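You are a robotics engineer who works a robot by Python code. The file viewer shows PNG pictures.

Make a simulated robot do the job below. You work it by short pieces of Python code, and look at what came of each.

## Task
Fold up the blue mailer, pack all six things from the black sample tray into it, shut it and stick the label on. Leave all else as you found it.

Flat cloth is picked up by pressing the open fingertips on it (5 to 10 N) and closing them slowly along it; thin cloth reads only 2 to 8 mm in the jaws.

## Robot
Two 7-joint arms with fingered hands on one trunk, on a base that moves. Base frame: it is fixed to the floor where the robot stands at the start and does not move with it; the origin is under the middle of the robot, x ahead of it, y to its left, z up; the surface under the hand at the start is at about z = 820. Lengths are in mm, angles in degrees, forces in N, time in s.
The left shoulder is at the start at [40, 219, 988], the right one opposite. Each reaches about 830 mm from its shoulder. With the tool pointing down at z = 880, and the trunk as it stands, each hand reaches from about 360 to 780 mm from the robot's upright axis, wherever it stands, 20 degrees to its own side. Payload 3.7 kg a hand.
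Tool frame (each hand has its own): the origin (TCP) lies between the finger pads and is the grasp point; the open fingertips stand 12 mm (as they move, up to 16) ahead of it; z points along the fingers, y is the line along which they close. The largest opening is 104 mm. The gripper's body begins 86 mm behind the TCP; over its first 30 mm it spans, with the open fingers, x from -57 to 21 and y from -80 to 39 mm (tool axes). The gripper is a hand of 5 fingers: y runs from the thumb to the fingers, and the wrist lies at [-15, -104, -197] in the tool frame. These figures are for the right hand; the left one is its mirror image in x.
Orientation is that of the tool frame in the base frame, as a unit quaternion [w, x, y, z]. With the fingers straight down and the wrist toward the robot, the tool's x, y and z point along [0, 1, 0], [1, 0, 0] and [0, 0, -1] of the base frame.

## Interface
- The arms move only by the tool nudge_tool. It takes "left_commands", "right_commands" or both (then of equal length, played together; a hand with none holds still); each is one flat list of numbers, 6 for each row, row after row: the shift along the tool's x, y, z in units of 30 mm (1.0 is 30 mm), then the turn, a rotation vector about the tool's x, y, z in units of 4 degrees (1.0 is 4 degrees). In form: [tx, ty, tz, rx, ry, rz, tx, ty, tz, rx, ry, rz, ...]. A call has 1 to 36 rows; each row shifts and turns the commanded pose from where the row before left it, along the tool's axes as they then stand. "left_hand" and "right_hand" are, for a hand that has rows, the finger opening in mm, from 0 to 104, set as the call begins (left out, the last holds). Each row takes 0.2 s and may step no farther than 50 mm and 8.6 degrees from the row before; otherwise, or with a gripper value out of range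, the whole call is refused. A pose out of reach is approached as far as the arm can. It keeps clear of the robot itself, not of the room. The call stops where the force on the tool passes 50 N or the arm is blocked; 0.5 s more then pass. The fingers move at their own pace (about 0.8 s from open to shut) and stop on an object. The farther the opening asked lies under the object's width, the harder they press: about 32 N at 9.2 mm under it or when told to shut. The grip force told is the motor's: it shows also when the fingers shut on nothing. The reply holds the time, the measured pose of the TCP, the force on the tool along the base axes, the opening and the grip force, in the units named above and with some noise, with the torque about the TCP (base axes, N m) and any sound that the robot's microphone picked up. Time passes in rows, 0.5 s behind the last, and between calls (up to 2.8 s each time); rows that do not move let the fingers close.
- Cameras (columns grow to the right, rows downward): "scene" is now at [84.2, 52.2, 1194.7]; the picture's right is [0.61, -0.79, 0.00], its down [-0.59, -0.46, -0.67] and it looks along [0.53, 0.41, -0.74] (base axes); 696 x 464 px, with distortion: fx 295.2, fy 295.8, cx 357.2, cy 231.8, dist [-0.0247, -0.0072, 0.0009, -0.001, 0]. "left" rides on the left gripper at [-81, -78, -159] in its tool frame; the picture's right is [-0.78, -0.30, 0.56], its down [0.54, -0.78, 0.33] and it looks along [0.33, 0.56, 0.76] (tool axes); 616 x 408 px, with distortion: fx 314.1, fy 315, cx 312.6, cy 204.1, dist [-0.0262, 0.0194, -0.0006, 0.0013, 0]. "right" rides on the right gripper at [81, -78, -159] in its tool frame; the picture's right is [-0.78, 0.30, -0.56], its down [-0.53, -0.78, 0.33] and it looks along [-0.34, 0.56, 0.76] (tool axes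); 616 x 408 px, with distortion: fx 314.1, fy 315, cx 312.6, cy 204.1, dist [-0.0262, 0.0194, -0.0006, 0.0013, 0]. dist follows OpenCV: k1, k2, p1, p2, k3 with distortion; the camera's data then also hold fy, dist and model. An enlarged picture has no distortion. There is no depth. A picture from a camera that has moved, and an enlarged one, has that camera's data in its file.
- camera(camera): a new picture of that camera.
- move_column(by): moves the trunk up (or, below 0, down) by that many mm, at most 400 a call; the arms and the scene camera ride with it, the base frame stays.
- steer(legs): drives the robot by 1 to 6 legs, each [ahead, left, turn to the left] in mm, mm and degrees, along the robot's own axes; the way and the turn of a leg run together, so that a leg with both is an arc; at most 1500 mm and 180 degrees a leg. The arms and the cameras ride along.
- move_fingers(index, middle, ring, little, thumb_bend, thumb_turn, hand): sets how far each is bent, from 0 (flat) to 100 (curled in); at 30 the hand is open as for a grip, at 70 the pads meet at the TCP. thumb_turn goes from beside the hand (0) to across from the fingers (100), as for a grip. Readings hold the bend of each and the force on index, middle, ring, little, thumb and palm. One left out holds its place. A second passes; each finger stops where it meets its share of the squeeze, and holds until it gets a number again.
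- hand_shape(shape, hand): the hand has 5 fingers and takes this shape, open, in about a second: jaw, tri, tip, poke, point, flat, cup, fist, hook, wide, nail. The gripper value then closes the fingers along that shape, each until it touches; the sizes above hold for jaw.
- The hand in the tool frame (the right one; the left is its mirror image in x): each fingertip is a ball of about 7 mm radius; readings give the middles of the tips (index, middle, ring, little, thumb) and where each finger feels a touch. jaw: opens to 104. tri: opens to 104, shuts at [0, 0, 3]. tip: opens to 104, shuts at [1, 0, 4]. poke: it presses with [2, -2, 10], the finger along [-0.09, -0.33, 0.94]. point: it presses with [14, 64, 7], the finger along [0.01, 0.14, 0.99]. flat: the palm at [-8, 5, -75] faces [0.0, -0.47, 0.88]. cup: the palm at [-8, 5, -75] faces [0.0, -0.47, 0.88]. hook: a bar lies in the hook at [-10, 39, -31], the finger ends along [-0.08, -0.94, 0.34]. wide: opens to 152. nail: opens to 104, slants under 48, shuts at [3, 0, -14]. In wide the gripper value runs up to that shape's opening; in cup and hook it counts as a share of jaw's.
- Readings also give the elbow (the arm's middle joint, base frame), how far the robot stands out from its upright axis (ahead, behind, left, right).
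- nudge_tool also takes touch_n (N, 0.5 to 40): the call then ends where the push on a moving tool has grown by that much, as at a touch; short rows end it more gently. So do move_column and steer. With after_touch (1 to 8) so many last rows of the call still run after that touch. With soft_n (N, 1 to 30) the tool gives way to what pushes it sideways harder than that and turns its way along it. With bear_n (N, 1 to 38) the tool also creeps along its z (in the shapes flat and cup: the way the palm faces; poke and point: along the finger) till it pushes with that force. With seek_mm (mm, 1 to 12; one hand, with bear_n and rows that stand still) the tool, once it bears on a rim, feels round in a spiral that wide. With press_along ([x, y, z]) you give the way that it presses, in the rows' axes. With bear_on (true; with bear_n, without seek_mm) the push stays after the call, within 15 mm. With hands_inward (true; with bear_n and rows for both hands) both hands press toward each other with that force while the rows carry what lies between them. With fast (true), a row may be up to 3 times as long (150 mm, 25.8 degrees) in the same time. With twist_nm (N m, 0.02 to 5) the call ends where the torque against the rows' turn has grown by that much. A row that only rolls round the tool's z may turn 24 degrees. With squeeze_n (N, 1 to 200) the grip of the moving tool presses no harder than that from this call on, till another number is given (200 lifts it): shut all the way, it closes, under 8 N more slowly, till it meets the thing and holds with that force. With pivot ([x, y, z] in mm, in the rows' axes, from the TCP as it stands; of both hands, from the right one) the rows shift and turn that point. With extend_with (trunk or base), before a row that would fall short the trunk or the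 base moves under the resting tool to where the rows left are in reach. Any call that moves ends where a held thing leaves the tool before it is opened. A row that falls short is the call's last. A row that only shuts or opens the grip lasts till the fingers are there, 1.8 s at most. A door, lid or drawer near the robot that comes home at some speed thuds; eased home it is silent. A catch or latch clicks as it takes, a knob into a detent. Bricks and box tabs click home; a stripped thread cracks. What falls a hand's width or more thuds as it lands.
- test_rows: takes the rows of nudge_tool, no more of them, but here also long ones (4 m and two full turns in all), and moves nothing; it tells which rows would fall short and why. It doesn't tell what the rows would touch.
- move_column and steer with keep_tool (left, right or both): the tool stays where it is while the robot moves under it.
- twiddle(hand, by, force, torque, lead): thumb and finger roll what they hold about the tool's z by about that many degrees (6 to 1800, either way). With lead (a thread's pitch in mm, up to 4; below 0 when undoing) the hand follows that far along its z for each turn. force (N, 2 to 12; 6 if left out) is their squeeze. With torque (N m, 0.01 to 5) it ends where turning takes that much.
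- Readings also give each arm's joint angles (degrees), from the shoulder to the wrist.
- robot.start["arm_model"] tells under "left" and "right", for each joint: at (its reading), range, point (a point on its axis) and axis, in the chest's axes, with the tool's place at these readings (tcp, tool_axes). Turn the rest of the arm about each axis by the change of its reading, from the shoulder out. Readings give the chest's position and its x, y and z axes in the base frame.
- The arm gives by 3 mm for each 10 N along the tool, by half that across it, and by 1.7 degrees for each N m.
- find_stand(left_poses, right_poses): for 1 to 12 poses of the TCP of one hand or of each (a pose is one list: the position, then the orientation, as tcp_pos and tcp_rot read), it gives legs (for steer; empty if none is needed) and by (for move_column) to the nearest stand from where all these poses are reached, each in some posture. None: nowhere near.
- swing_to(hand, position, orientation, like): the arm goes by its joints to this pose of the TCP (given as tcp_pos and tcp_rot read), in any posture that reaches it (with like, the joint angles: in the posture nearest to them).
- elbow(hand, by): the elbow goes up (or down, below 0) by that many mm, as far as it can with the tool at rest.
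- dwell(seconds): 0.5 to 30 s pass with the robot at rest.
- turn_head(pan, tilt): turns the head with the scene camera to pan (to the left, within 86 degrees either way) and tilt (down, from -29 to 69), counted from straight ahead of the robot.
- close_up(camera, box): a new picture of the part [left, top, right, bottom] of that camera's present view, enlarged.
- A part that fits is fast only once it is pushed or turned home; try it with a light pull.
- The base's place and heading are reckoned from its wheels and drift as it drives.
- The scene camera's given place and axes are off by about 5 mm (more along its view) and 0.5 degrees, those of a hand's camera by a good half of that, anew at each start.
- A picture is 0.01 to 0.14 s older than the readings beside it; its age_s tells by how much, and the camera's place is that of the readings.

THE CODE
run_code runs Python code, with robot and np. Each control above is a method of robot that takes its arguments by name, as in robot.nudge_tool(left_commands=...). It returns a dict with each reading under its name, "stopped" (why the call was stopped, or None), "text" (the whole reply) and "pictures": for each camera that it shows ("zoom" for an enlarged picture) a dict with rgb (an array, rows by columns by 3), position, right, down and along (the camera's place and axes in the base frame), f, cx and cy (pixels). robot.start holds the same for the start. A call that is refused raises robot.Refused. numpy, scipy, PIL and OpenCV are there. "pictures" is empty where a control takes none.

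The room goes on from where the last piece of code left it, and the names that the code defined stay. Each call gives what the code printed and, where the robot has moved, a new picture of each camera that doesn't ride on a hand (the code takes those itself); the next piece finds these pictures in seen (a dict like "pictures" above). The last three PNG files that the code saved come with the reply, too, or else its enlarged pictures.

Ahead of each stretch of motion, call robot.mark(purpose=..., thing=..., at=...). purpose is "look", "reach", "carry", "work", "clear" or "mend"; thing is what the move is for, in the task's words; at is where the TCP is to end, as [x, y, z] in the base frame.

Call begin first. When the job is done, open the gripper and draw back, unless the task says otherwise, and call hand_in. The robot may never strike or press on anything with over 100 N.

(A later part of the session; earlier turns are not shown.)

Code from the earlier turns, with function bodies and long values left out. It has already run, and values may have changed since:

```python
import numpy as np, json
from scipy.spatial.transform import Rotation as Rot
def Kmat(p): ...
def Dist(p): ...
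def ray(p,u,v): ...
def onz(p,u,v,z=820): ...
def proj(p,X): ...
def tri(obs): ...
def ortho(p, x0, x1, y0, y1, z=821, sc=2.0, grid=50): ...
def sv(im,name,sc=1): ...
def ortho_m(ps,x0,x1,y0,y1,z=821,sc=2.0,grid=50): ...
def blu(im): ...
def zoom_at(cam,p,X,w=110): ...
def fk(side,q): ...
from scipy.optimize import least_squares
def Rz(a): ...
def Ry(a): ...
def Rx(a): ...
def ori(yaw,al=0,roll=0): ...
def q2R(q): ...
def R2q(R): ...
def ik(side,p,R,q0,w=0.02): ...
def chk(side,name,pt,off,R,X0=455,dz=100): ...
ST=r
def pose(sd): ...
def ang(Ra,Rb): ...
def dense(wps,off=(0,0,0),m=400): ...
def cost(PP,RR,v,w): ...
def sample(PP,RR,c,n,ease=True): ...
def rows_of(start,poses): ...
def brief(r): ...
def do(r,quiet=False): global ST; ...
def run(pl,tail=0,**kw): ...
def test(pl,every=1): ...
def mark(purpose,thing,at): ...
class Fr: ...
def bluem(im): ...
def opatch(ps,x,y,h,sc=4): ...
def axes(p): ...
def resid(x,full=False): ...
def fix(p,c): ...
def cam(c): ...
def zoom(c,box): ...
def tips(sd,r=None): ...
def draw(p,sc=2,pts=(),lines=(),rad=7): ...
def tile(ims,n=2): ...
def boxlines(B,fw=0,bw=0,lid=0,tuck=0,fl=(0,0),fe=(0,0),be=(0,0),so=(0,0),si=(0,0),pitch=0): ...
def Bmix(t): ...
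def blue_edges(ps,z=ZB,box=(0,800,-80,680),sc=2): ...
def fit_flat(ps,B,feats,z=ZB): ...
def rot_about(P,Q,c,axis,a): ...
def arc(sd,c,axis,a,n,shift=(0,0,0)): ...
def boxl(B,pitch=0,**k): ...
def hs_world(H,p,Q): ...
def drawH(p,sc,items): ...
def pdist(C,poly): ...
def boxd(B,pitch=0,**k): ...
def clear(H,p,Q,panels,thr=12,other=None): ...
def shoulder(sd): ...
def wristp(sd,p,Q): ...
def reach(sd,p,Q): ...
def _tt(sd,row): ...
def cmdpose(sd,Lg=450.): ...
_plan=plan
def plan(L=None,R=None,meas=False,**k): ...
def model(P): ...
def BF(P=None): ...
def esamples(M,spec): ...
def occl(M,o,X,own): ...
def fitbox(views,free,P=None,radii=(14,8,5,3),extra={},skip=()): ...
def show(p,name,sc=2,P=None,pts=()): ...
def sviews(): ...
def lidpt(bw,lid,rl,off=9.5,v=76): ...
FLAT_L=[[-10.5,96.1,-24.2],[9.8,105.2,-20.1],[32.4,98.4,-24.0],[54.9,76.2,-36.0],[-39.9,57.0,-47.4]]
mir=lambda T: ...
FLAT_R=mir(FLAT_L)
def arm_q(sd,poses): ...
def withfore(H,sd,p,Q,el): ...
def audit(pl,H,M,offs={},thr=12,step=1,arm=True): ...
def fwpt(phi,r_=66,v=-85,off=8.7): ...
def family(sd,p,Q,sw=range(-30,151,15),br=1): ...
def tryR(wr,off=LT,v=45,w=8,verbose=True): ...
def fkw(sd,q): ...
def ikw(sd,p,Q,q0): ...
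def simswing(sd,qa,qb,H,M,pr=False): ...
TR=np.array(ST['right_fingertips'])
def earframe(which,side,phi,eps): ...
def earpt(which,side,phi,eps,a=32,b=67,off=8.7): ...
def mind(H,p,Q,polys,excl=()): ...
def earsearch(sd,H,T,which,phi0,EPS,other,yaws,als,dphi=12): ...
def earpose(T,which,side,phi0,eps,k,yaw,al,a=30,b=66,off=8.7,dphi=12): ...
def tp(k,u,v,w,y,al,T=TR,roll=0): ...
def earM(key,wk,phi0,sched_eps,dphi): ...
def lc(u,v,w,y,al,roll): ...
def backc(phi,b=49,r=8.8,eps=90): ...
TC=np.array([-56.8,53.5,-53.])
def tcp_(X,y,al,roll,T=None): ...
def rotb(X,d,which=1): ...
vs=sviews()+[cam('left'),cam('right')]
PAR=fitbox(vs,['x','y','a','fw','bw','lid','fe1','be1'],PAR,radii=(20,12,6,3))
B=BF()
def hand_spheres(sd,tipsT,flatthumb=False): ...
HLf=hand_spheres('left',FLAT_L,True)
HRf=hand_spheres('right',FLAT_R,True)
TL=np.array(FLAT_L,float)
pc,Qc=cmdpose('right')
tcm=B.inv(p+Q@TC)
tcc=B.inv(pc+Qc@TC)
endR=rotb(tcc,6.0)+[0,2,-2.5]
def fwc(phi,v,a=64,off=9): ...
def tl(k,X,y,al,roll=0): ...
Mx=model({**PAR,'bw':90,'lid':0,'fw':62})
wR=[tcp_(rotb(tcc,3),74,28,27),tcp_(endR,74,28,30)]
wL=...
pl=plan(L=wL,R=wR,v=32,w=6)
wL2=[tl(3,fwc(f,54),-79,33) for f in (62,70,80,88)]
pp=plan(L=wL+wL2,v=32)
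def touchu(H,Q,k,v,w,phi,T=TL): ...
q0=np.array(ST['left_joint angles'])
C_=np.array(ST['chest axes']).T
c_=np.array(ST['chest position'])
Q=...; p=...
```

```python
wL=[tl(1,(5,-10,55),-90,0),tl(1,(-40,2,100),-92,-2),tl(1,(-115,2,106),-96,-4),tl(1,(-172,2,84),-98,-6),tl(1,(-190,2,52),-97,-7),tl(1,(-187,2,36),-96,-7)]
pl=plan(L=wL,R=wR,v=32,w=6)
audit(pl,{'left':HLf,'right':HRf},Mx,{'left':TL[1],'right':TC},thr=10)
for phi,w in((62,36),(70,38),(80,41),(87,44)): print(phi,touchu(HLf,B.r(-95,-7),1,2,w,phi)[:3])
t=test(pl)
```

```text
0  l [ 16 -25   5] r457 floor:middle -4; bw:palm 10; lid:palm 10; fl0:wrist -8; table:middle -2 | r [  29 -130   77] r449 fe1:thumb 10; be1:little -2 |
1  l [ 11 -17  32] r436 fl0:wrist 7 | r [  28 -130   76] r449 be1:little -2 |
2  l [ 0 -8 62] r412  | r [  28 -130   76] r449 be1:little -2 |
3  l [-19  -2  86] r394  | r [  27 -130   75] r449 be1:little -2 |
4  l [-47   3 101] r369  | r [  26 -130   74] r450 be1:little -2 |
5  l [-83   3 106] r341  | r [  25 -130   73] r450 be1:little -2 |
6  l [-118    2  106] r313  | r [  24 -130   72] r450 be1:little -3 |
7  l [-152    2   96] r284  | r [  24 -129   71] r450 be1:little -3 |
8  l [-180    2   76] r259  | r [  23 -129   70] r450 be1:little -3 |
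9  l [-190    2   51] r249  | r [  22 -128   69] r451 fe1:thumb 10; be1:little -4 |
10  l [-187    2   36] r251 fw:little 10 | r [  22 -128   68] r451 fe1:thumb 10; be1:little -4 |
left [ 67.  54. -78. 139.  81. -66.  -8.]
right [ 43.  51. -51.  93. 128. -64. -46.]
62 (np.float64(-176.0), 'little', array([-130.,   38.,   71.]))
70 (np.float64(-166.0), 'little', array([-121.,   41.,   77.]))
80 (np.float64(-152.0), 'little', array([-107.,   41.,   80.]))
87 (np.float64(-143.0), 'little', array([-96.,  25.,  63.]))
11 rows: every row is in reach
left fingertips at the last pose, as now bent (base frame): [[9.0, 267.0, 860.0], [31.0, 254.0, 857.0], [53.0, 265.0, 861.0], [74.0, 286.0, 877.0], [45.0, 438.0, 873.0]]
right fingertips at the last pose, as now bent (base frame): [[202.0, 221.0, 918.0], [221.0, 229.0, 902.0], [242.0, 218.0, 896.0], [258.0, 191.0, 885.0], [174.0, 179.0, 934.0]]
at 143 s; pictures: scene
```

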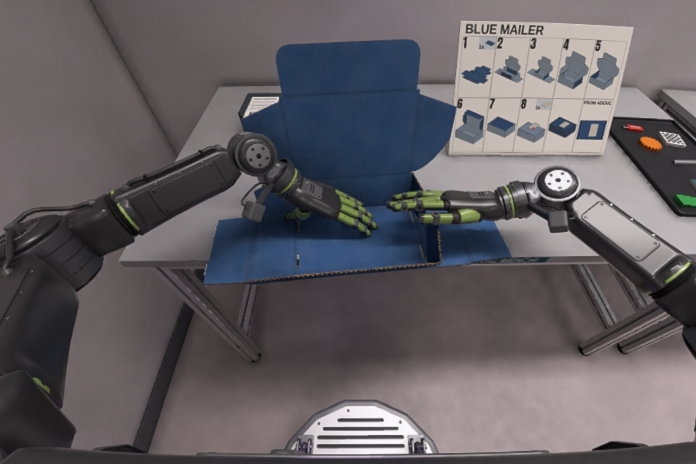

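```python
mark('reach','front wall of the mailer',wL[-1][0])
r=do(robot.hand_shape(shape='flat',hand='left'))
pl=plan(L=wL,R=wR,v=32,w=6)
r=run(pl)
p,Q=pose('right');print(r['right_touch'],r['right_moment'],[np.round(B.inv(p+Q@np.array(t)),1) for t in r['right_touch'] if t])
vs=sviews()+[cam('left'),cam('right')]
PAR.update(bw=90,lid=0,be1=84,fw=62)
PAR=fitbox(vs,['x','y','a','fw','bw','lid','fe1','be1'],PAR,radii=(20,12,6,3));B=BF()
show(vs[-2],'b.png',1.5);show(vs[-1],'c.png',1.5)
```

```text
t 143.9 stopped: None
  l [227.0, 363.1, 806.1] F [1.6, -0.2, 13.6] open 0.0 ff [2.9, 4.0, 6.6, 0.8, 0.0, 0.0] q [68, 36, -75, 88, 96, -65, -47]
  r [184.9, 150.8, 854.5] F [-0.2, 0.2, -0.1] open 0.1 ff [0.1, 0.1, 0.0, 0.0, 0.0, 0.2] q [44, 52, -50, 93, 127, -63, -49]
t 144.5 stopped: stopped in row 1 (left hand): the held thing left the tool; the commanded pose is now the measured one
  l [227.6, 360.2, 807.1] F [-0.5, -0.2, 5.2] open 96.1 ff [0.0, 4.6, 0.0, 0.1, 0.0, 0.1] q [67, 37, -74, 89, 97, -64, -48]
  r [183.8, 149.1, 854.5] F [0.3, 0.3, -0.2] open 0.1 ff [0.1, 0.0, 0.1, 0.0, 0.0, 0.1] q [44, 52, -50, 93, 127, -63, -49]
  # left joints allow a turn about the tool's z of: [130.0, -190.0]
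  # right joints allow a turn about the tool's z of: [230.0, -130.0]
  # stopped in row 1 (left hand): the held thing left the tool; the commanded pose is now the measured one
Traceback (most recent call last):
  File "code90", line 5, in <module>
    p,Q=pose('right');print(r['right_touch'],r['right_moment'],[np.round(B.inv(p+Q@np.array(t)),1) for t in r['right_touch'] if t])
                            ~^^^^^^^^^^^^^^^
KeyError: 'right_touch'
at 145 s; pictures: scene
```

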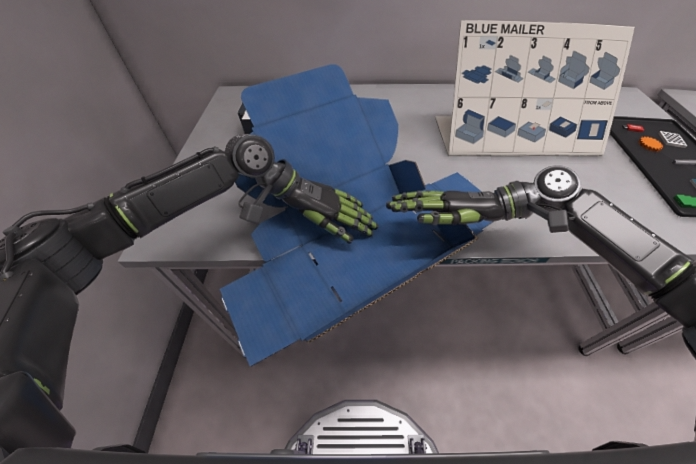

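```python
vs=sviews()+[cam('left'),cam('right')]
s=cam('scene')
pts=[onz(s,u,v,822) for u,v in [(221,291),(249,364),(484,174)]]
print(np.round(pts))
d=pts[0]-pts[1];a=np.degrees(np.arctan2(d[1],d[0]));print(a)
c=(pts[0]+pts[1])/2+296*np.array([np.sin(np.radians(a)),-np.cos(np.radians(a)),0]);print(c)
PAR.update(x=c[0],y=c[1],a=a,bw=57,lid=0,be1=86,fw=62,fe1=86)
PAR=fitbox(vs,['x','y','a','bw','fw'],PAR,radii=(30,20,12));
PAR=fitbox(vs,['x','y','a','fw','bw','lid','fe1','be1'],PAR,radii=(12,6,3));B=BF()
show(s,'a.png',2);show(vs[-2],'b.png',1.5);show(vs[-1],'c.png',1.5)
for sd in('left','right'):
    p,Q=pose(sd);print(sd,[np.round(B.inv(p+Q@np.array(t))).tolist() for t in ST[sd+'_fingertips']])
```

```text
[[ 80. 525. 822.]
 [-39. 439. 822.]
 [432. -14. 822.]]
36.088940337789296
[194.95023072 242.78972806 822.        ]
{'x': 195.4, 'y': 245.0, 'a': 36.2, 'bw': 43.3, 'fw': 65.0} n 738 med 1.18
{'x': 195.9, 'y': 245.5, 'a': 36.3, 'fw': 65.2, 'bw': 45.4, 'lid': -2.9, 'fe1': 94.7, 'be1': 78.7} n 727 med 0.51
left [[30.0, 2.0, 11.0], [42.0, -21.0, 7.0], [66.0, -23.0, 9.0], [97.0, -19.0, 24.0], [28.0, 50.0, 33.0]]
right [[-5.0, -27.0, 100.0], [16.0, -33.0, 85.0], [26.0, -55.0, 82.0], [24.0, -87.0, 73.0], [-54.0, -44.0, 113.0]]
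at 145 s; pictures: a.png, b.png, c.png
```

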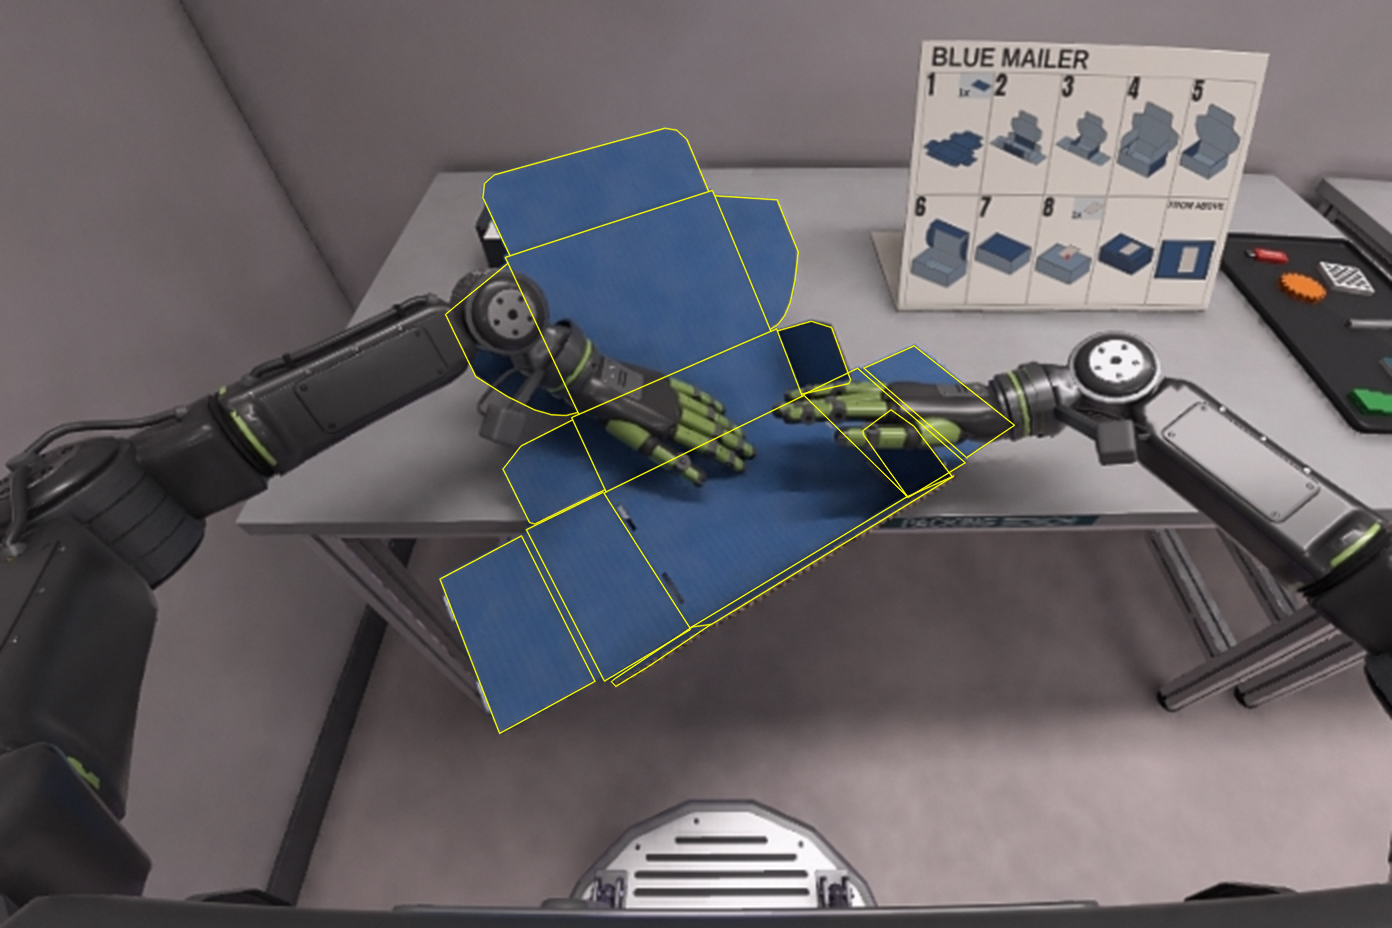

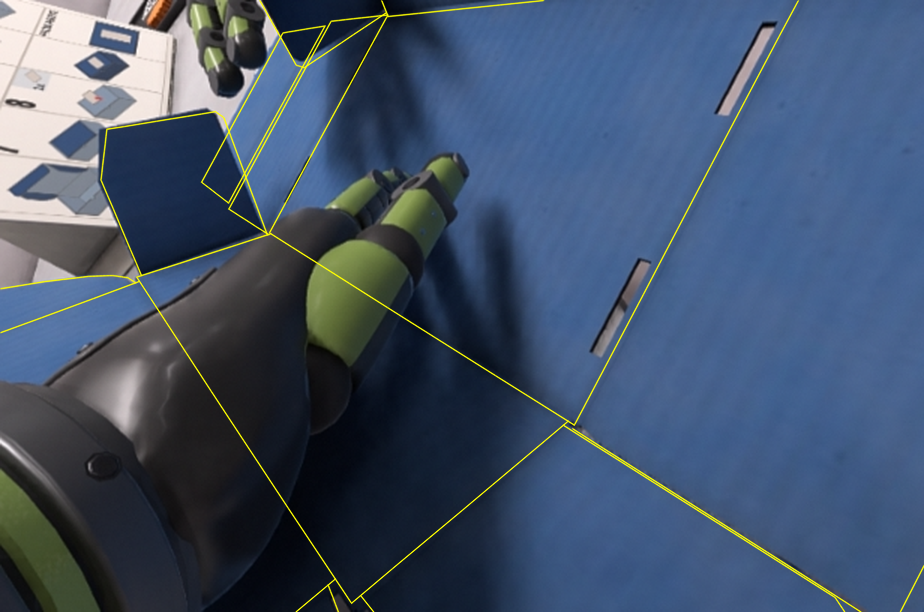

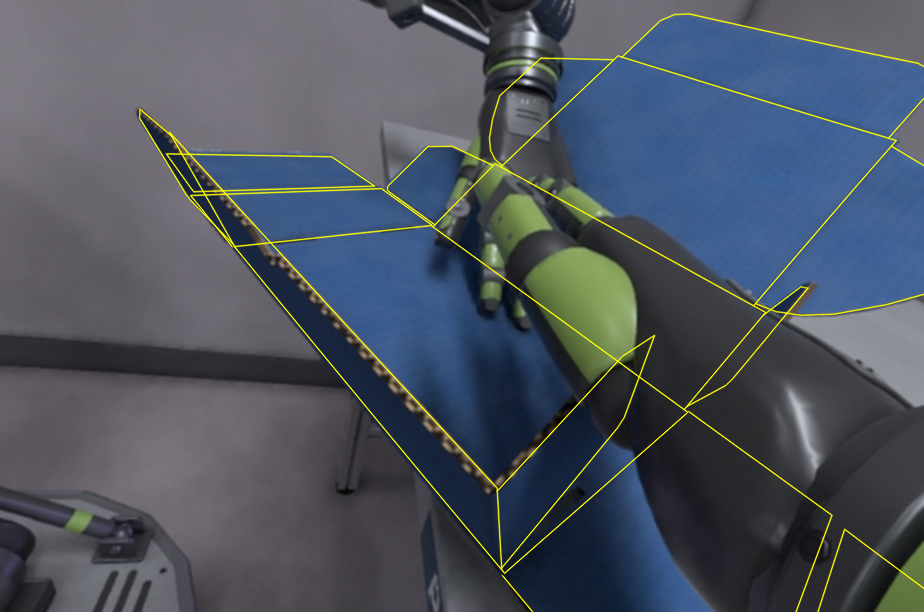

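```python
def touches(sd):
    p,Q=pose(sd);return [np.round(B.inv(p+Q@np.array(t)),1).tolist() if t else None for t in ST.get(sd+'_touch',[])]
def getori(sd,F=None):
    p,Q=pose(sd);F=F or B
    s=least_squares(lambda x:Rot.from_matrix(F.r(*x)@Q.T).as_rotvec(),[80 if sd=='right' else -80,10,0]);return np.round(s.x,1)
print(getori('right'),getori('left'))
wp=[tp(1,14,-50,112,48,26,roll=20),tp(1,14,-120,122,46,20,roll=10),tp(1,14,-178,84,45,12,roll=2),tp(1,14,-196,40,45,10),tp(1,14,-196,17,45,10)]
pl=plan(R=wp,v=32)
audit(pl,{'left':HLf,'right':HRf},model(PAR),{'right':TR[1]},thr=12)
```

```text
[47.2 28.  23.9] [-123.8   -0.2    1.2]
0  r [ 16 -41 104] r447  |
1  r [ 13 -61 115] r453  |
2  r [ 14 -89 121] r465  |
3  r [  14 -119  122] r478  |
4  r [  14 -147  111] r493  |
5  r [  14 -173   90] r506  |
6  r [  14 -192   61] r518  |
7  r [  14 -196   32] r525  |
8  r [  14 -196   17] r528 so1:middle 7; si1:ring 10; table:middle 10 |
right [ 53.  51. -52.  68. 111. -73. -75.]
at 145 s; pictures: scene
```

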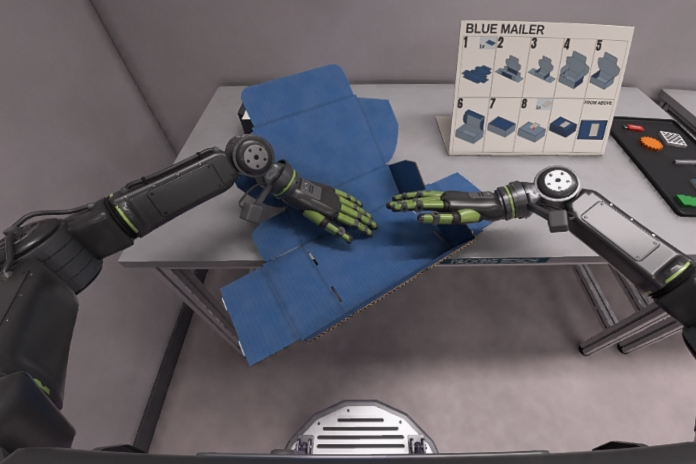

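```python
wp[-1]=tp(1,14,-196,11,45,10)
mark('mend','blue mailer blank',wp[-1][0])
r=run(plan(R=wp,v=32))
print(touches('right'),touches('left'))
Bt=Fr(217,280,4.5)
def rigid(sd,T,B0,B1,dyaw=0,n=6,lag=1.0):
    p,Q=cmdpose(sd);X=B0.inv(p+Q@T);out=[]
    o0,o1=B0.p(0,0,0),B1.p(0,0,0);a0=np.degrees(np.arctan2(B0.R[1,0],B0.R[0,0]));a1=np.degrees(np.arctan2(B1.R[1,0],B1.R[0,0]))
    for t in np.linspace(0,lag,n+1)[1:]:
        o=o0+(o1-o0)*t;F=Fr(o[0],o[1],a0+(a1-a0)*t);Qn=Rz(dyaw*t/lag)@Q;out.append((F.p(*X)-Qn@T,Qn))
    return out
TLm=np.array(ST['left_fingertips'][1]);TRm=np.array(ST['right_fingertips'][1])
wL=rigid('left',TLm,B,Bt,dyaw=10);wR=rigid('right',TRm,B,Bt,dyaw=-4)
pl=plan(L=wL,R=wR,v=10,w=3);print(len(pl['left'][1]))
def run2(pl,head=0,tail=0,**kw):
    rw={sd:[0.]*6*head+rows_of(*pl[sd])+[0.]*6*tail for sd in pl}
    return do(robot.nudge_tool(**{sd+'_commands':rw[sd] for sd in rw},**kw))
if not r['stopped']:
    mark('mend','blue mailer blank',wR[-1][0])
    r=run2(pl,head=3,bear_n=6)
    vs=sviews()+[cam('left'),cam('right')]
    P2={**PAR,'x':217,'y':280,'a':7,'bw':54}
    P2=fitbox(vs,['x','y','a','bw','fw'],P2,radii=(30,20,12));
    P2=fitbox(vs,['x','y','a','fw','bw','lid','fe1','be1'],P2,radii=(12,6,3))
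    show(cam('scene'),'a.png',2,P2)
```

```text
t 147.1 stopped: None
  l [228.2, 358.2, 809.6] F [-1.0, -0.7, 6.1] open 0.0 ff [0.1, 5.3, 0.0, 0.1, 0.1, 0.2] q [67, 37, -74, 89, 97, -64, -48]
  r [297.5, -3.2, 794.1] F [-0.1, -1.1, 2.1] open 0.1 ff [0.0, 2.0, 0.1, 0.0, 0.0, 0.1] q [52, 50, -50, 67, 111, -74, -77]
  # right joints allow a turn about the tool's z of: [230.0, -100.0]
[None, [12.8, -198.6, 3.6], None, None, None] [None, [42.7, -23.1, 3.8], None, None, None]
10
t 150.2 stopped: None
  l [228.9, 362.0, 807.0] F [-2.5, -0.2, 5.7] open 0.0 ff [0.0, 6.6, 0.0, 0.0, 0.1, 0.0] q [66, 39, -74, 93, 91, -59, -36]
  r [215.0, -12.6, 788.4] F [3.2, 0.3, 4.8] open 0.1 ff [0.2, 5.3, 0.1, 0.0, 0.0, 0.0] q [36, 66, -46, 92, 115, -60, -70]
  # left joints allow a turn about the tool's z of: [140.0, -190.0]
  # right joints allow a turn about the tool's z of: [40.0, -130.0]
{'x': 229.6, 'y': 277.2, 'a': 14.8, 'bw': 43.2, 'fw': 50.5} n 340 med 3.15
{'x': 214.2, 'y': 266.1, 'a': 23.0, 'fw': 63.4, 'bw': 47.5, 'lid': -4.8, 'fe1': 106.2, 'be1': 78.6} n 493 med 0.44
at 150 s; pictures: scene, a.png
```

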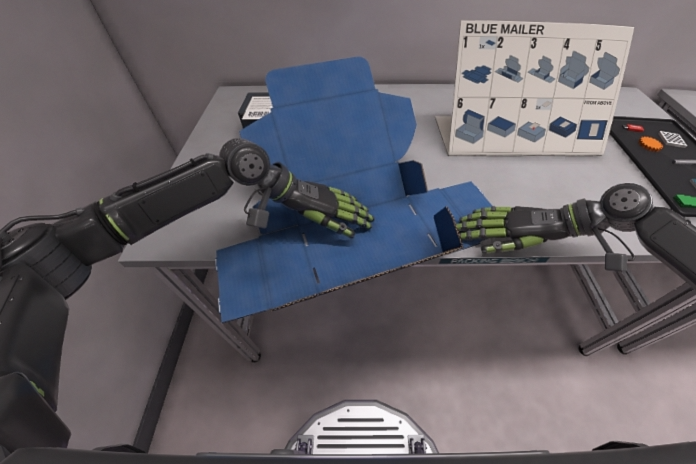

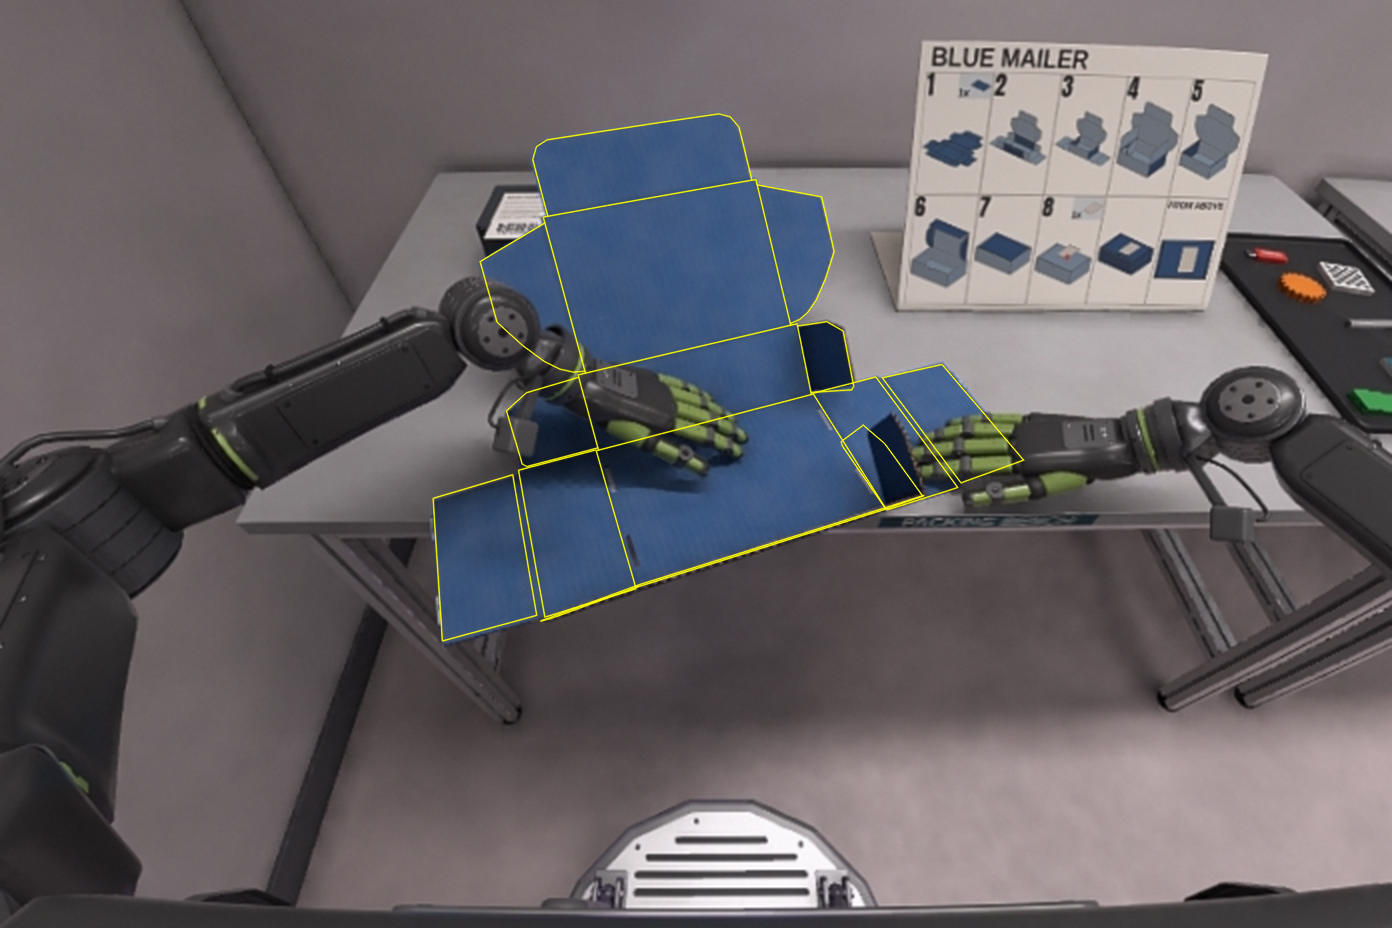

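```python
PAR=P2;PAR['fe1']=86;B=BF()
print(touches('right'),touches('left'),getori('right'),getori('left'))
pL,QL=cmdpose('left');pLm,QLm=pose('left');piv=pLm+QLm@np.array(ST['left_touch'][1]);print(piv,B.inv(pL+QL@TL[1]))
pR,QR=cmdpose('right');print(B.inv(pR+QR@TR[1]))
c=B.p(0,0,0);print('centre after',piv+Rz(4.5-PAR['a'])@(c-piv))
```

```text
[None, [-39.7, -181.3, 3.9], None, None, None] [None, [41.4, -23.4, 1.5], None, None, None] [53.7 10.9 -0.3] [-100.9    0.     1.3]
[261.47276515 260.67391008 821.47371663] [ 43.24882636 -17.29647828   1.48441872]
[ -42.7041215  -180.09926568    2.62116757]
centre after [218.33880576 280.76535785 820.        ]
at 150 s; pictures: scene
```

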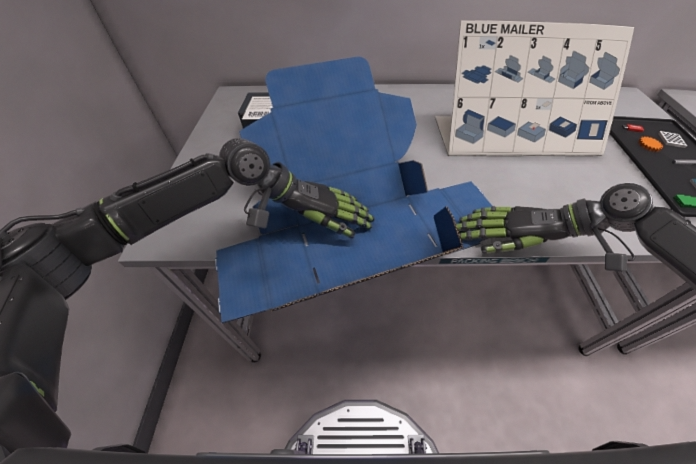

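```python
wR=[tp(1,-36,-186,22,54,10),tp(1,5,-225,30,54,10),tp(1,42,-260,22,55,10),tp(1,45,-262,1,55,10)]
wL=[(pL+[0,0,3],QL),(pL+[0,0,7],QL)]
mark('mend','blue mailer blank',wR[-1][0])
pl=plan(L=wL,R=wR,v=26)
audit(pl,{'left':HLf,'right':HRf},model(PAR),{'right':TR[1],'left':TL[1]},thr=3,step=2)
r=run(pl,tail=1)
print(touches('right'),touches('left'))
if not r['stopped']:
    pR,QR=cmdpose('right');X0=pR+QR@TR[1];wR=[]
    for d in np.linspace(0,-19.5,5)[1:]:
        X=piv+Rz(d)@(X0-piv);wR.append((X-QR@TR[1],QR))
    mark('mend','blue mailer blank',wR[-1][0])
    r=run(plan(R=wR,v=12))
    vs=sviews()+[cam('left'),cam('right')]
    s=cam('scene');sv(s['rgb'],'b.png',2)
    P2={**PAR,'x':217,'y':279,'a':7,'bw':52}
    P2=fitbox(vs,['x','y','a','bw','fw'],P2,radii=(30,20,12));
    P2=fitbox(vs,['x','y','a','fw','bw','lid','fe1','be1'],P2,radii=(12,6,3))
    show(s,'b.png',2,P2)
```

```text
0  l [ 43 -17   2] r450 floor:middle -8; bw:little -2; table:middle -5 | r [ -40 -183   15] r451  |
2  l [ 43 -17   4] r449 floor:middle -5; bw:little -1; table:middle -3 | r [  -6 -214   29] r491  |
4  l [ 43 -17   7] r449 floor:middle -3; bw:little 1; table:middle -0 | r [  33 -251   27] r547  |
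6  l [ 43 -17   8] r449 floor:middle -1; bw:little 2; table:middle 1 | r [  45 -262    1] r570 si1:middle -8; table:middle -6 |
left [ 67.  39. -74.  93.  91. -61. -35.]
right [ 56.  46. -48.  50. 109. -79. -84.]
t 152.3 stopped: None
  l [228.9, 366.2, 812.0] F [-0.4, -1.1, 1.4] open 0.0 ff [0.0, 1.9, 0.1, 0.0, 0.0, 0.0] q [67, 39, -74, 94, 91, -60, -34]
  r [329.6, -56.4, 784.6] F [-1.1, 0.1, 6.8] open 0.1 ff [1.8, 3.1, 1.6, 0.0, 0.0, 0.0] q [56, 45, -46, 47, 109, -81, -87]
  # left joints allow a turn about the tool's z of: [140.0, -190.0]
  # right joints allow a turn about the tool's z of: [230.0, -20.0]
[[21.8, -260.6, 4.1], [46.8, -262.7, 3.4], [58.8, -283.9, 3.4], None, None] [None, [44.1, -19.1, 3.1], None, None, None]
t 154.4 stopped: None
  l [228.9, 366.3, 811.7] F [-0.4, -0.1, 0.2] open 0.0 ff [0.1, 1.1, 0.0, 0.0, 0.0, 0.0] q [67, 39, -74, 94, 91, -60, -34]
  r [250.9, -72.9, 788.7] F [4.1, 0.1, 8.7] open 0.1 ff [1.9, 6.6, 0.1, 0.0, 0.0, 0.0] q [40, 62, -42, 73, 117, -72, -81]
  # right joints allow a turn about the tool's z of: [50.0, -110.0]
{'x': 213.3, 'y': 279.2, 'a': 6.6, 'bw': 48.7, 'fw': 61.5} n 610 med 0.68
{'x': 212.8, 'y': 279.3, 'a': 6.6, 'fw': 62.7, 'bw': 47.6, 'lid': -3.2, 'fe1': 85.2, 'be1': 79.0} n 599 med 0.39
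at 154 s; pictures: scene, b.png
```

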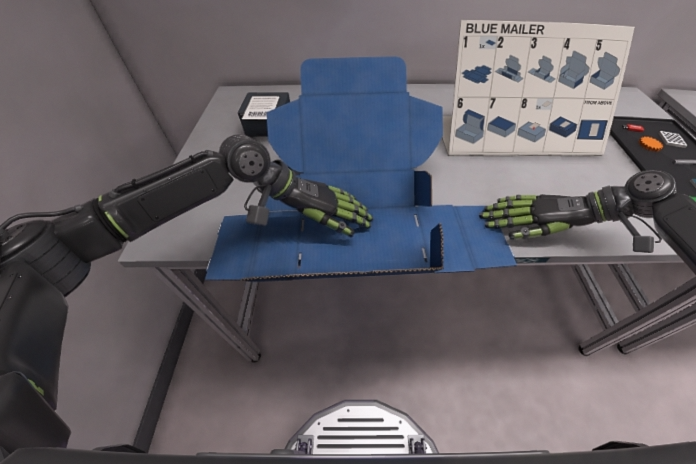

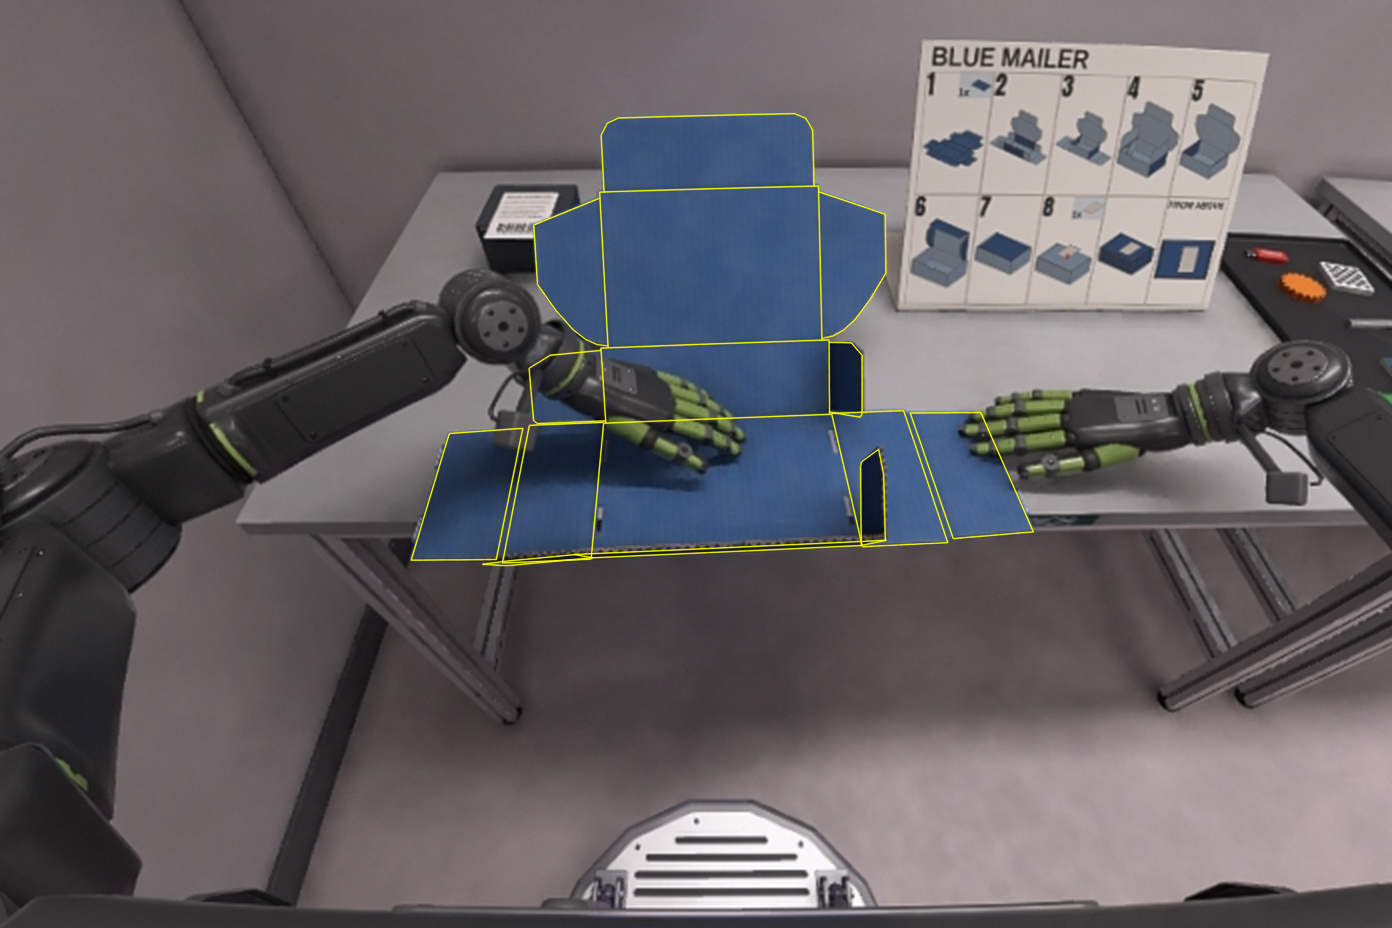

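```python
PAR=P2;B=BF()
AX=np.array([-53.5,57.5,-58.5])
def axp(phi,eps,b=50,r=6.4):
    o,ad,bd,no=earframe(+1,-1,phi,eps);return o+(76.3+r)*ad+b*bd
print(getori('right'),getori('left'))
wR=[tp(1,36,-258,34,72,13),tp(1,55,-205,95,76,25,roll=22),tp(1,78,-130,135,78,33,roll=38),tcp_(axp(48,80,r=24),79,36,45,AX),tcp_(axp(48,80,r=14),79,36,45,AX)]
wL=[tl(1,(40,-16,26),-82,2),tl(1,(16,-6,24),-76,4),tl(1,(12,-5,8),-75,4),tl(1,(12,-5,-2),-75,4)]
pl=plan(L=wL,R=wR,v=32)
audit(pl,{'left':HLf,'right':HRf},model(PAR),{'right':AX,'left':TL[1]},thr=8)
sch=[(48,80,45),(56,82,40),(65,85,33),(75,88,30),(83,90,30),(90,90,30)]
wC=[tcp_(axp(f,e),79,36,ro,AX) for f,e,ro in sch]
for (f,e,ro),(p,Q) in zip(sch,wC):
    M=model({**PAR,'bw':f,'be1':e,'lid':0})
    print(f,round(reach('right',p,Q)),clear(HRf,p,Q,M,8,(HLf,)+wL[-1]),mind(HRf,p,Q,M,('little',)),'| L',clear(HLf,*wL[-1],M,15))
```

```text
[70.7 11.7 -0.3] [-84.1  -1.3   0.9]
0  l [ 45 -18  12] r446 floor:middle 3; table:middle 5 | r [  59 -327   45] r509 si1:middle 7 |
1  l [ 44 -17  19] r441  | r [  61 -323   66] r511  |
2  l [ 41 -16  25] r435  | r [  67 -314   76] r522  |
3  l [ 36 -15  26] r426  | r [  74 -300   84] r530  |
4  l [ 31 -12  27] r416  | r [  80 -284   89] r537  |
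5  l [ 25 -10  26] r406  | r [  86 -265   97] r539  |
6  l [19 -8 25] r397  | r [  92 -242  107] r536  |
7  l [15 -6 23] r388  | r [  97 -217  113] r533  |
8  l [13 -5 16] r386 floor:middle 6 | r [ 103 -189  114] r530  |
9  l [12 -5  8] r386 floor:middle -1; table:middle 1 | r [ 109 -160  113] r527  |
10  l [12 -5  2] r388 floor:middle -8; table:middle -5 | r [ 114 -135  110] r527  |
11  l [12 -5 -2] r389 floor:ring -8; table:middle -6 | r [ 108 -134  101] r523 be1:little 2 |
left [ 59.  49. -75. 108.  81. -49. -20.]
right [ 51.  40. -47.  70. 134. -77. -38.]
48 520 be1:little -5 (np.float64(8.359884380316831), 'be1:ring') | L floor:ring -8; table:middle -6
56 504 be1:little -5 (np.float64(9.35761007507272), 'be1:ring') | L floor:ring -8; table:middle -6
65 486 be1:little -5 (np.float64(10.000940852566597), 'be1:ring') | L floor:ring -8; table:middle -6
75 470 be1:little -4 (np.float64(12.124243875562616), 'be1:ring') | L floor:ring -8; table:middle -6
83 459 be1:little -4 (np.float64(14.224966243222152), 'be1:ring') | L floor:ring -8; table:middle -6
90 452 be1:little -4 (np.float64(15.254522909444297), 'fe1:thumb') | L floor:ring -8; table:middle -6
at 154 s; pictures: scene
```

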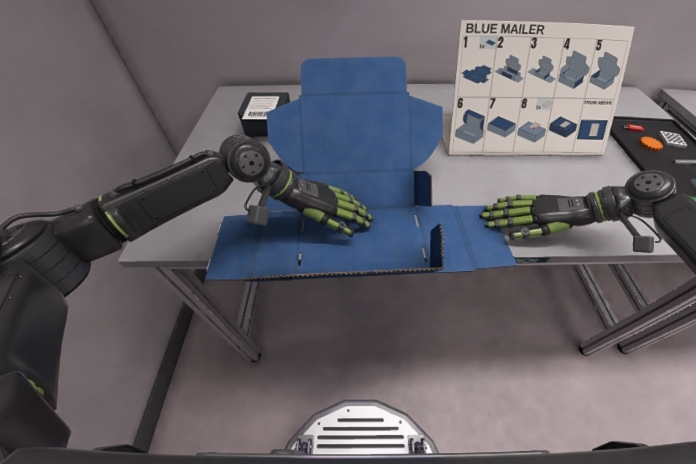

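```python
wR=[tp(1,36,-258,34,72,13),tp(1,55,-205,95,76,25,roll=20),tp(1,78,-130,133,78,33,roll=33),tcp_(axp(48,80,r=24),79,36,38,AX),tcp_(axp(48,80,r=13),79,36,38,AX)]
mark('mend','top edge of the back-right ear',wR[-1][0])
r=run(plan(L=wL,R=wR,v=32))
vs=sviews()+[cam('left'),cam('right')]
PAR=fitbox(vs,['x','y','a','fw','bw','lid','fe1','be1'],PAR,radii=(12,6,3));B=BF()
print(touches('left'),touches('right'))
show(vs[-2],'b.png',1.5);show(vs[-1],'c.png',1.5)
```

```text
t 157.1 stopped: None
  l [179.9, 366.8, 795.1] F [-2.2, 2.5, 6.5] open 0.0 ff [0.9, 4.9, 0.9, 0.0, 0.1, 0.0] q [59, 49, -74, 109, 81, -48, -20]
  r [240.1, 154.2, 890.3] F [-0.2, -0.4, -0.4] open 0.1 ff [0.0, 0.0, 0.0, 0.0, 0.0, 0.0] q [49, 40, -45, 72, 132, -76, -44]
  # left joints allow a turn about the tool's z of: [170.0, -160.0]
  # right joints allow a turn about the tool's z of: [190.0, -50.0]
{'x': 213.2, 'y': 279.6, 'a': 5.0, 'fw': 62.6, 'bw': 49.9, 'lid': -5.8, 'fe1': 85.2, 'be1': 79.5} n 683 med 0.45
[[-10.2, -3.2, 3.6], [14.2, -9.9, 2.8], [33.7, 7.6, 3.2], None, None] []
at 157 s; pictures: scene, b.png, c.png
```

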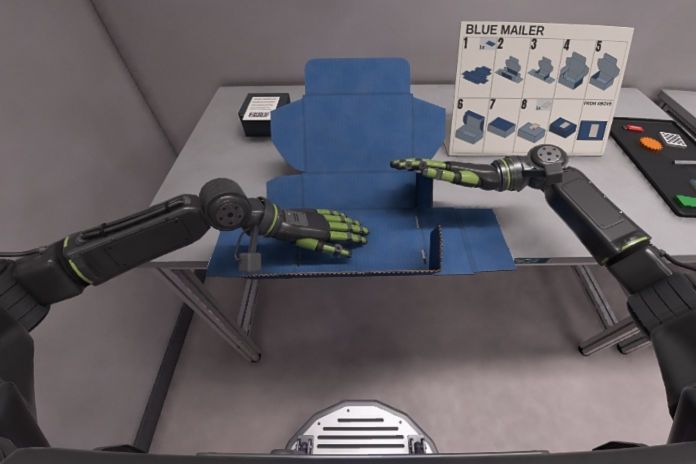

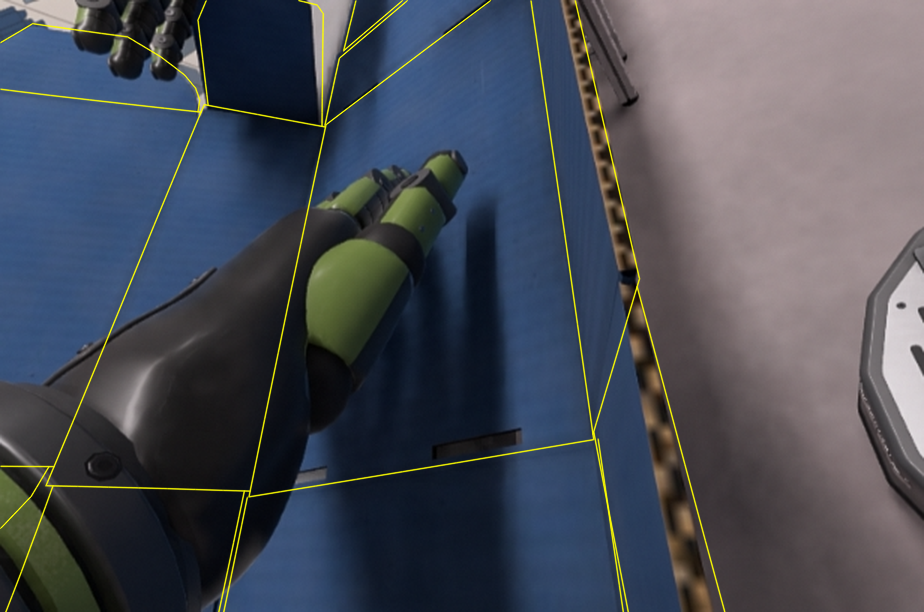

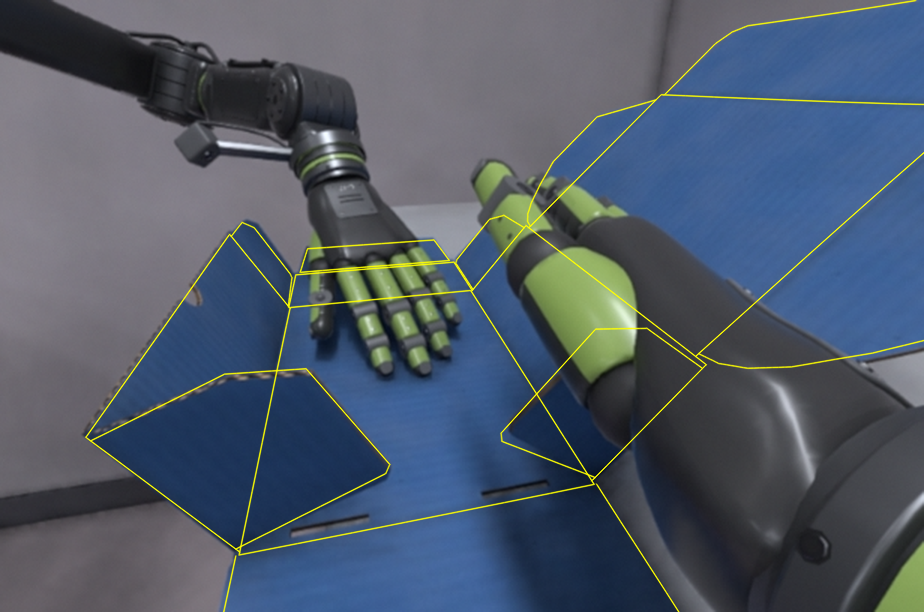

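```python
sch=[(50,80,38),(57,82,36),(65,85,32),(75,88,30),(83,90,29),(90,90,28)]
wC=[tcp_(axp(f,e,b=48,r=6.0),79,36,ro,AX) for f,e,ro in sch]
p,Q=wC[-1];wC.append((p+[0,0,-3],Q))
pL,QL=cmdpose('left')
pl=plan(R=wC,v=10,w=5)
n=len(pl['right'][1]);pl['left']=((pL,QL),[(pL+[0,0,-4*min(1,(i+1)/2)],QL) for i in range(n)])
mark('work','back wall of the mailer',wC[-1][0])
r=run(pl,tail=2)
vs=sviews()+[cam('left'),cam('right')]
PAR.update(bw=88,lid=0,be1=89)
PAR=fitbox(vs,['x','y','a','fw','bw','lid','fe1','be1'],PAR,radii=(20,12,6,3));B=BF()
print(touches('left'),touches('right'))
show(vs[-2],'b.png',1.5);show(vs[-1],'c.png',1.5)
```

```text
t 159.8 stopped: None
  l [179.8, 364.3, 794.7] F [-0.8, 0.8, 11.9] open 0.0 ff [0.3, 11.4, 0.2, 0.0, 0.1, 0.1] q [58, 49, -74, 109, 81, -47, -20]
  r [174.3, 153.7, 855.5] F [-1.0, -0.5, 2.9] open 0.1 ff [0.0, 0.0, 0.0, 3.0, 0.0, 0.1] q [34, 50, -42, 94, 130, -62, -52]
  # left joints allow a turn about the tool's z of: [170.0, -160.0]
  # right joints allow a turn about the tool's z of: [230.0, -130.0]
{'x': 213.4, 'y': 280.3, 'a': 4.9, 'fw': 65.0, 'bw': 93.6, 'lid': -4.0, 'fe1': 84.1, 'be1': 82.2} n 590 med 0.45
[None, [14.1, -10.3, 3.9], None, None, None] [None, None, None, [33.0, -130.2, 76.8], None]
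at 160 s; pictures: scene, b.png, c.png
```

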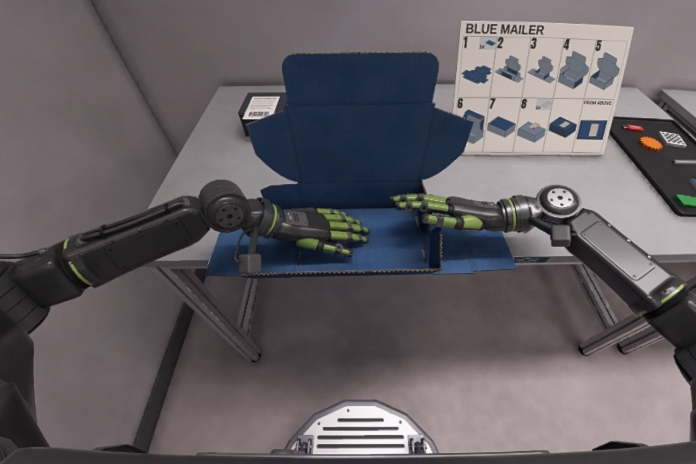

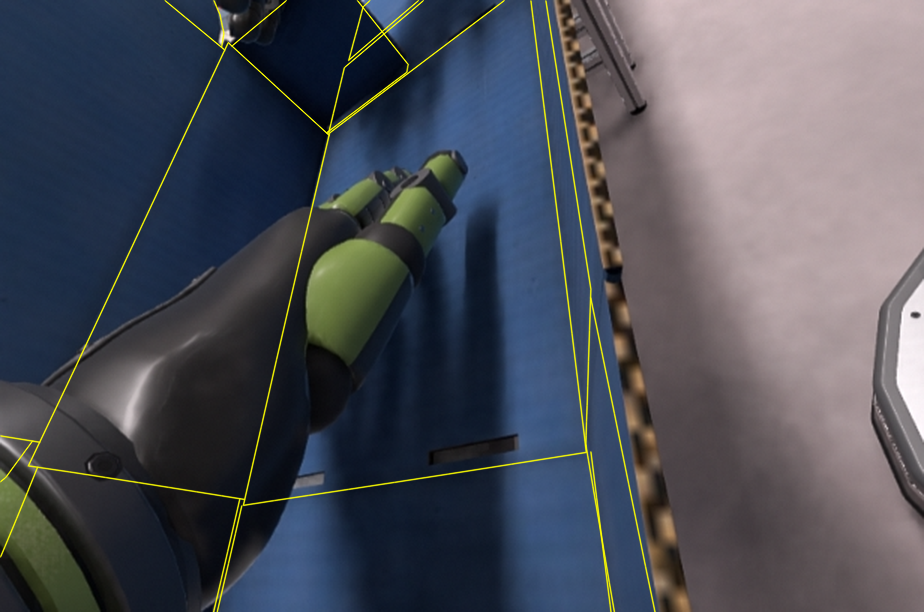

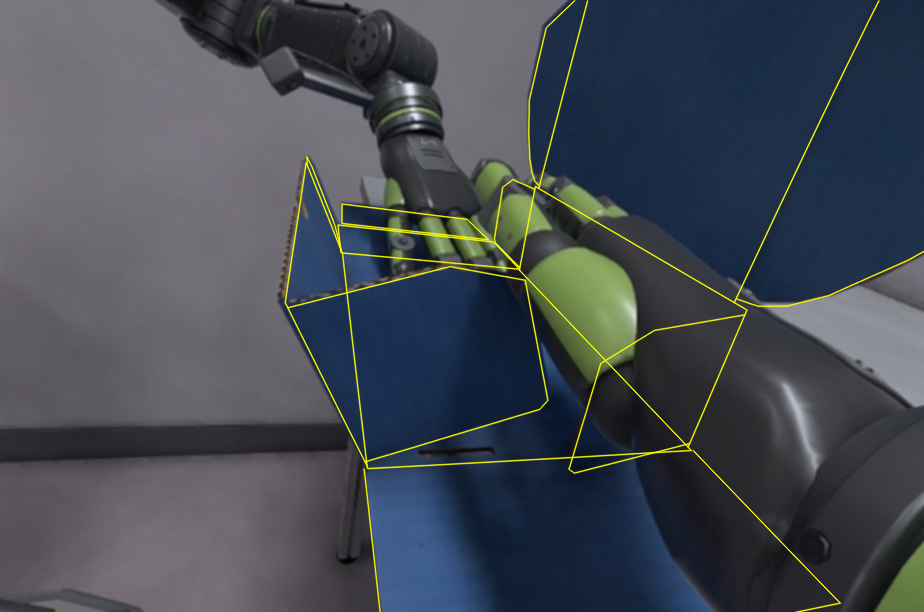

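```python
PAR.update(bw=91,lid=-1,fw=63,be1=85)
wL=[tl(1,(5,0,50),-80,3),tl(1,(-35,4,100),-88,0),tl(1,(-112,4,108),-96,-4),tl(1,(-172,3,84),-98,-6),tl(1,(-190,2,52),-97,-7),tl(1,(-185,2,36),-96,-7)]
pl=plan(L=wL,v=32,w=6);n=len(pl['left'][1])
pR,QR=cmdpose('right');pl['right']=((pR,QR),[(pR+[0,0,-5*min(1,(i+1)/2)],QR) for i in range(n)])
audit(pl,{'left':HLf,'right':HRf},model(PAR),{'left':TL[1],'right':AX},thr=10)
t=test(pl)
```

```text
0  l [11 -4  7] r393 floor:middle -2; table:middle 0 | r [  36 -125   78] r450 fe1:thumb 7; be1:little -8 |
1  l [ 8 -2 33] r394  | r [  36 -125   76] r451 fe1:thumb 4; be1:little -8 |
2  l [ 1  1 62] r395  | r [  36 -125   76] r451 fe1:thumb 4; be1:little -8 |
3  l [-18   3  88] r387  | r [  36 -125   76] r451 fe1:thumb 4; be1:little -8 |
4  l [-50   4 104] r372  | r [  36 -125   76] r451 fe1:thumb 4; be1:little -8 |
5  l [-87   4 108] r348  | r [  36 -125   76] r451 fe1:thumb 4; be1:little -8 |
6  l [-123    4  106] r322  | r [  36 -125   76] r451 fe1:thumb 4; be1:little -8 |
7  l [-155    3   95] r294  | r [  36 -125   76] r451 fe1:thumb 4; be1:little -8 |
8  l [-181    3   75] r269  | r [  36 -125   76] r451 fe1:thumb 4; be1:little -8 |
9  l [-190    2   50] r260  | r [  36 -125   76] r451 fe1:thumb 4; be1:little -8 |
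10  l [-185    2   36] r264 fw:little 9 | r [  36 -125   76] r451 fe1:thumb 4; be1:little -8 |
left [ 66.  55. -75. 137.  85. -67. -17.]
right [ 34.  50. -43.  93. 130. -62. -52.]
11 rows: every row is in reach
left fingertips at the last pose, as now bent (base frame): [[7.0, 275.0, 862.0], [30.0, 265.0, 856.0], [52.0, 274.0, 861.0], [74.0, 293.0, 876.0], [-21.0, 312.0, 888.0]]
right fingertips at the last pose, as now bent (base frame): [[206.0, 215.0, 923.0], [228.0, 224.0, 914.0], [245.0, 213.0, 901.0], [262.0, 186.0, 889.0], [175.0, 174.0, 931.0]]
at 160 s; pictures: scene
```

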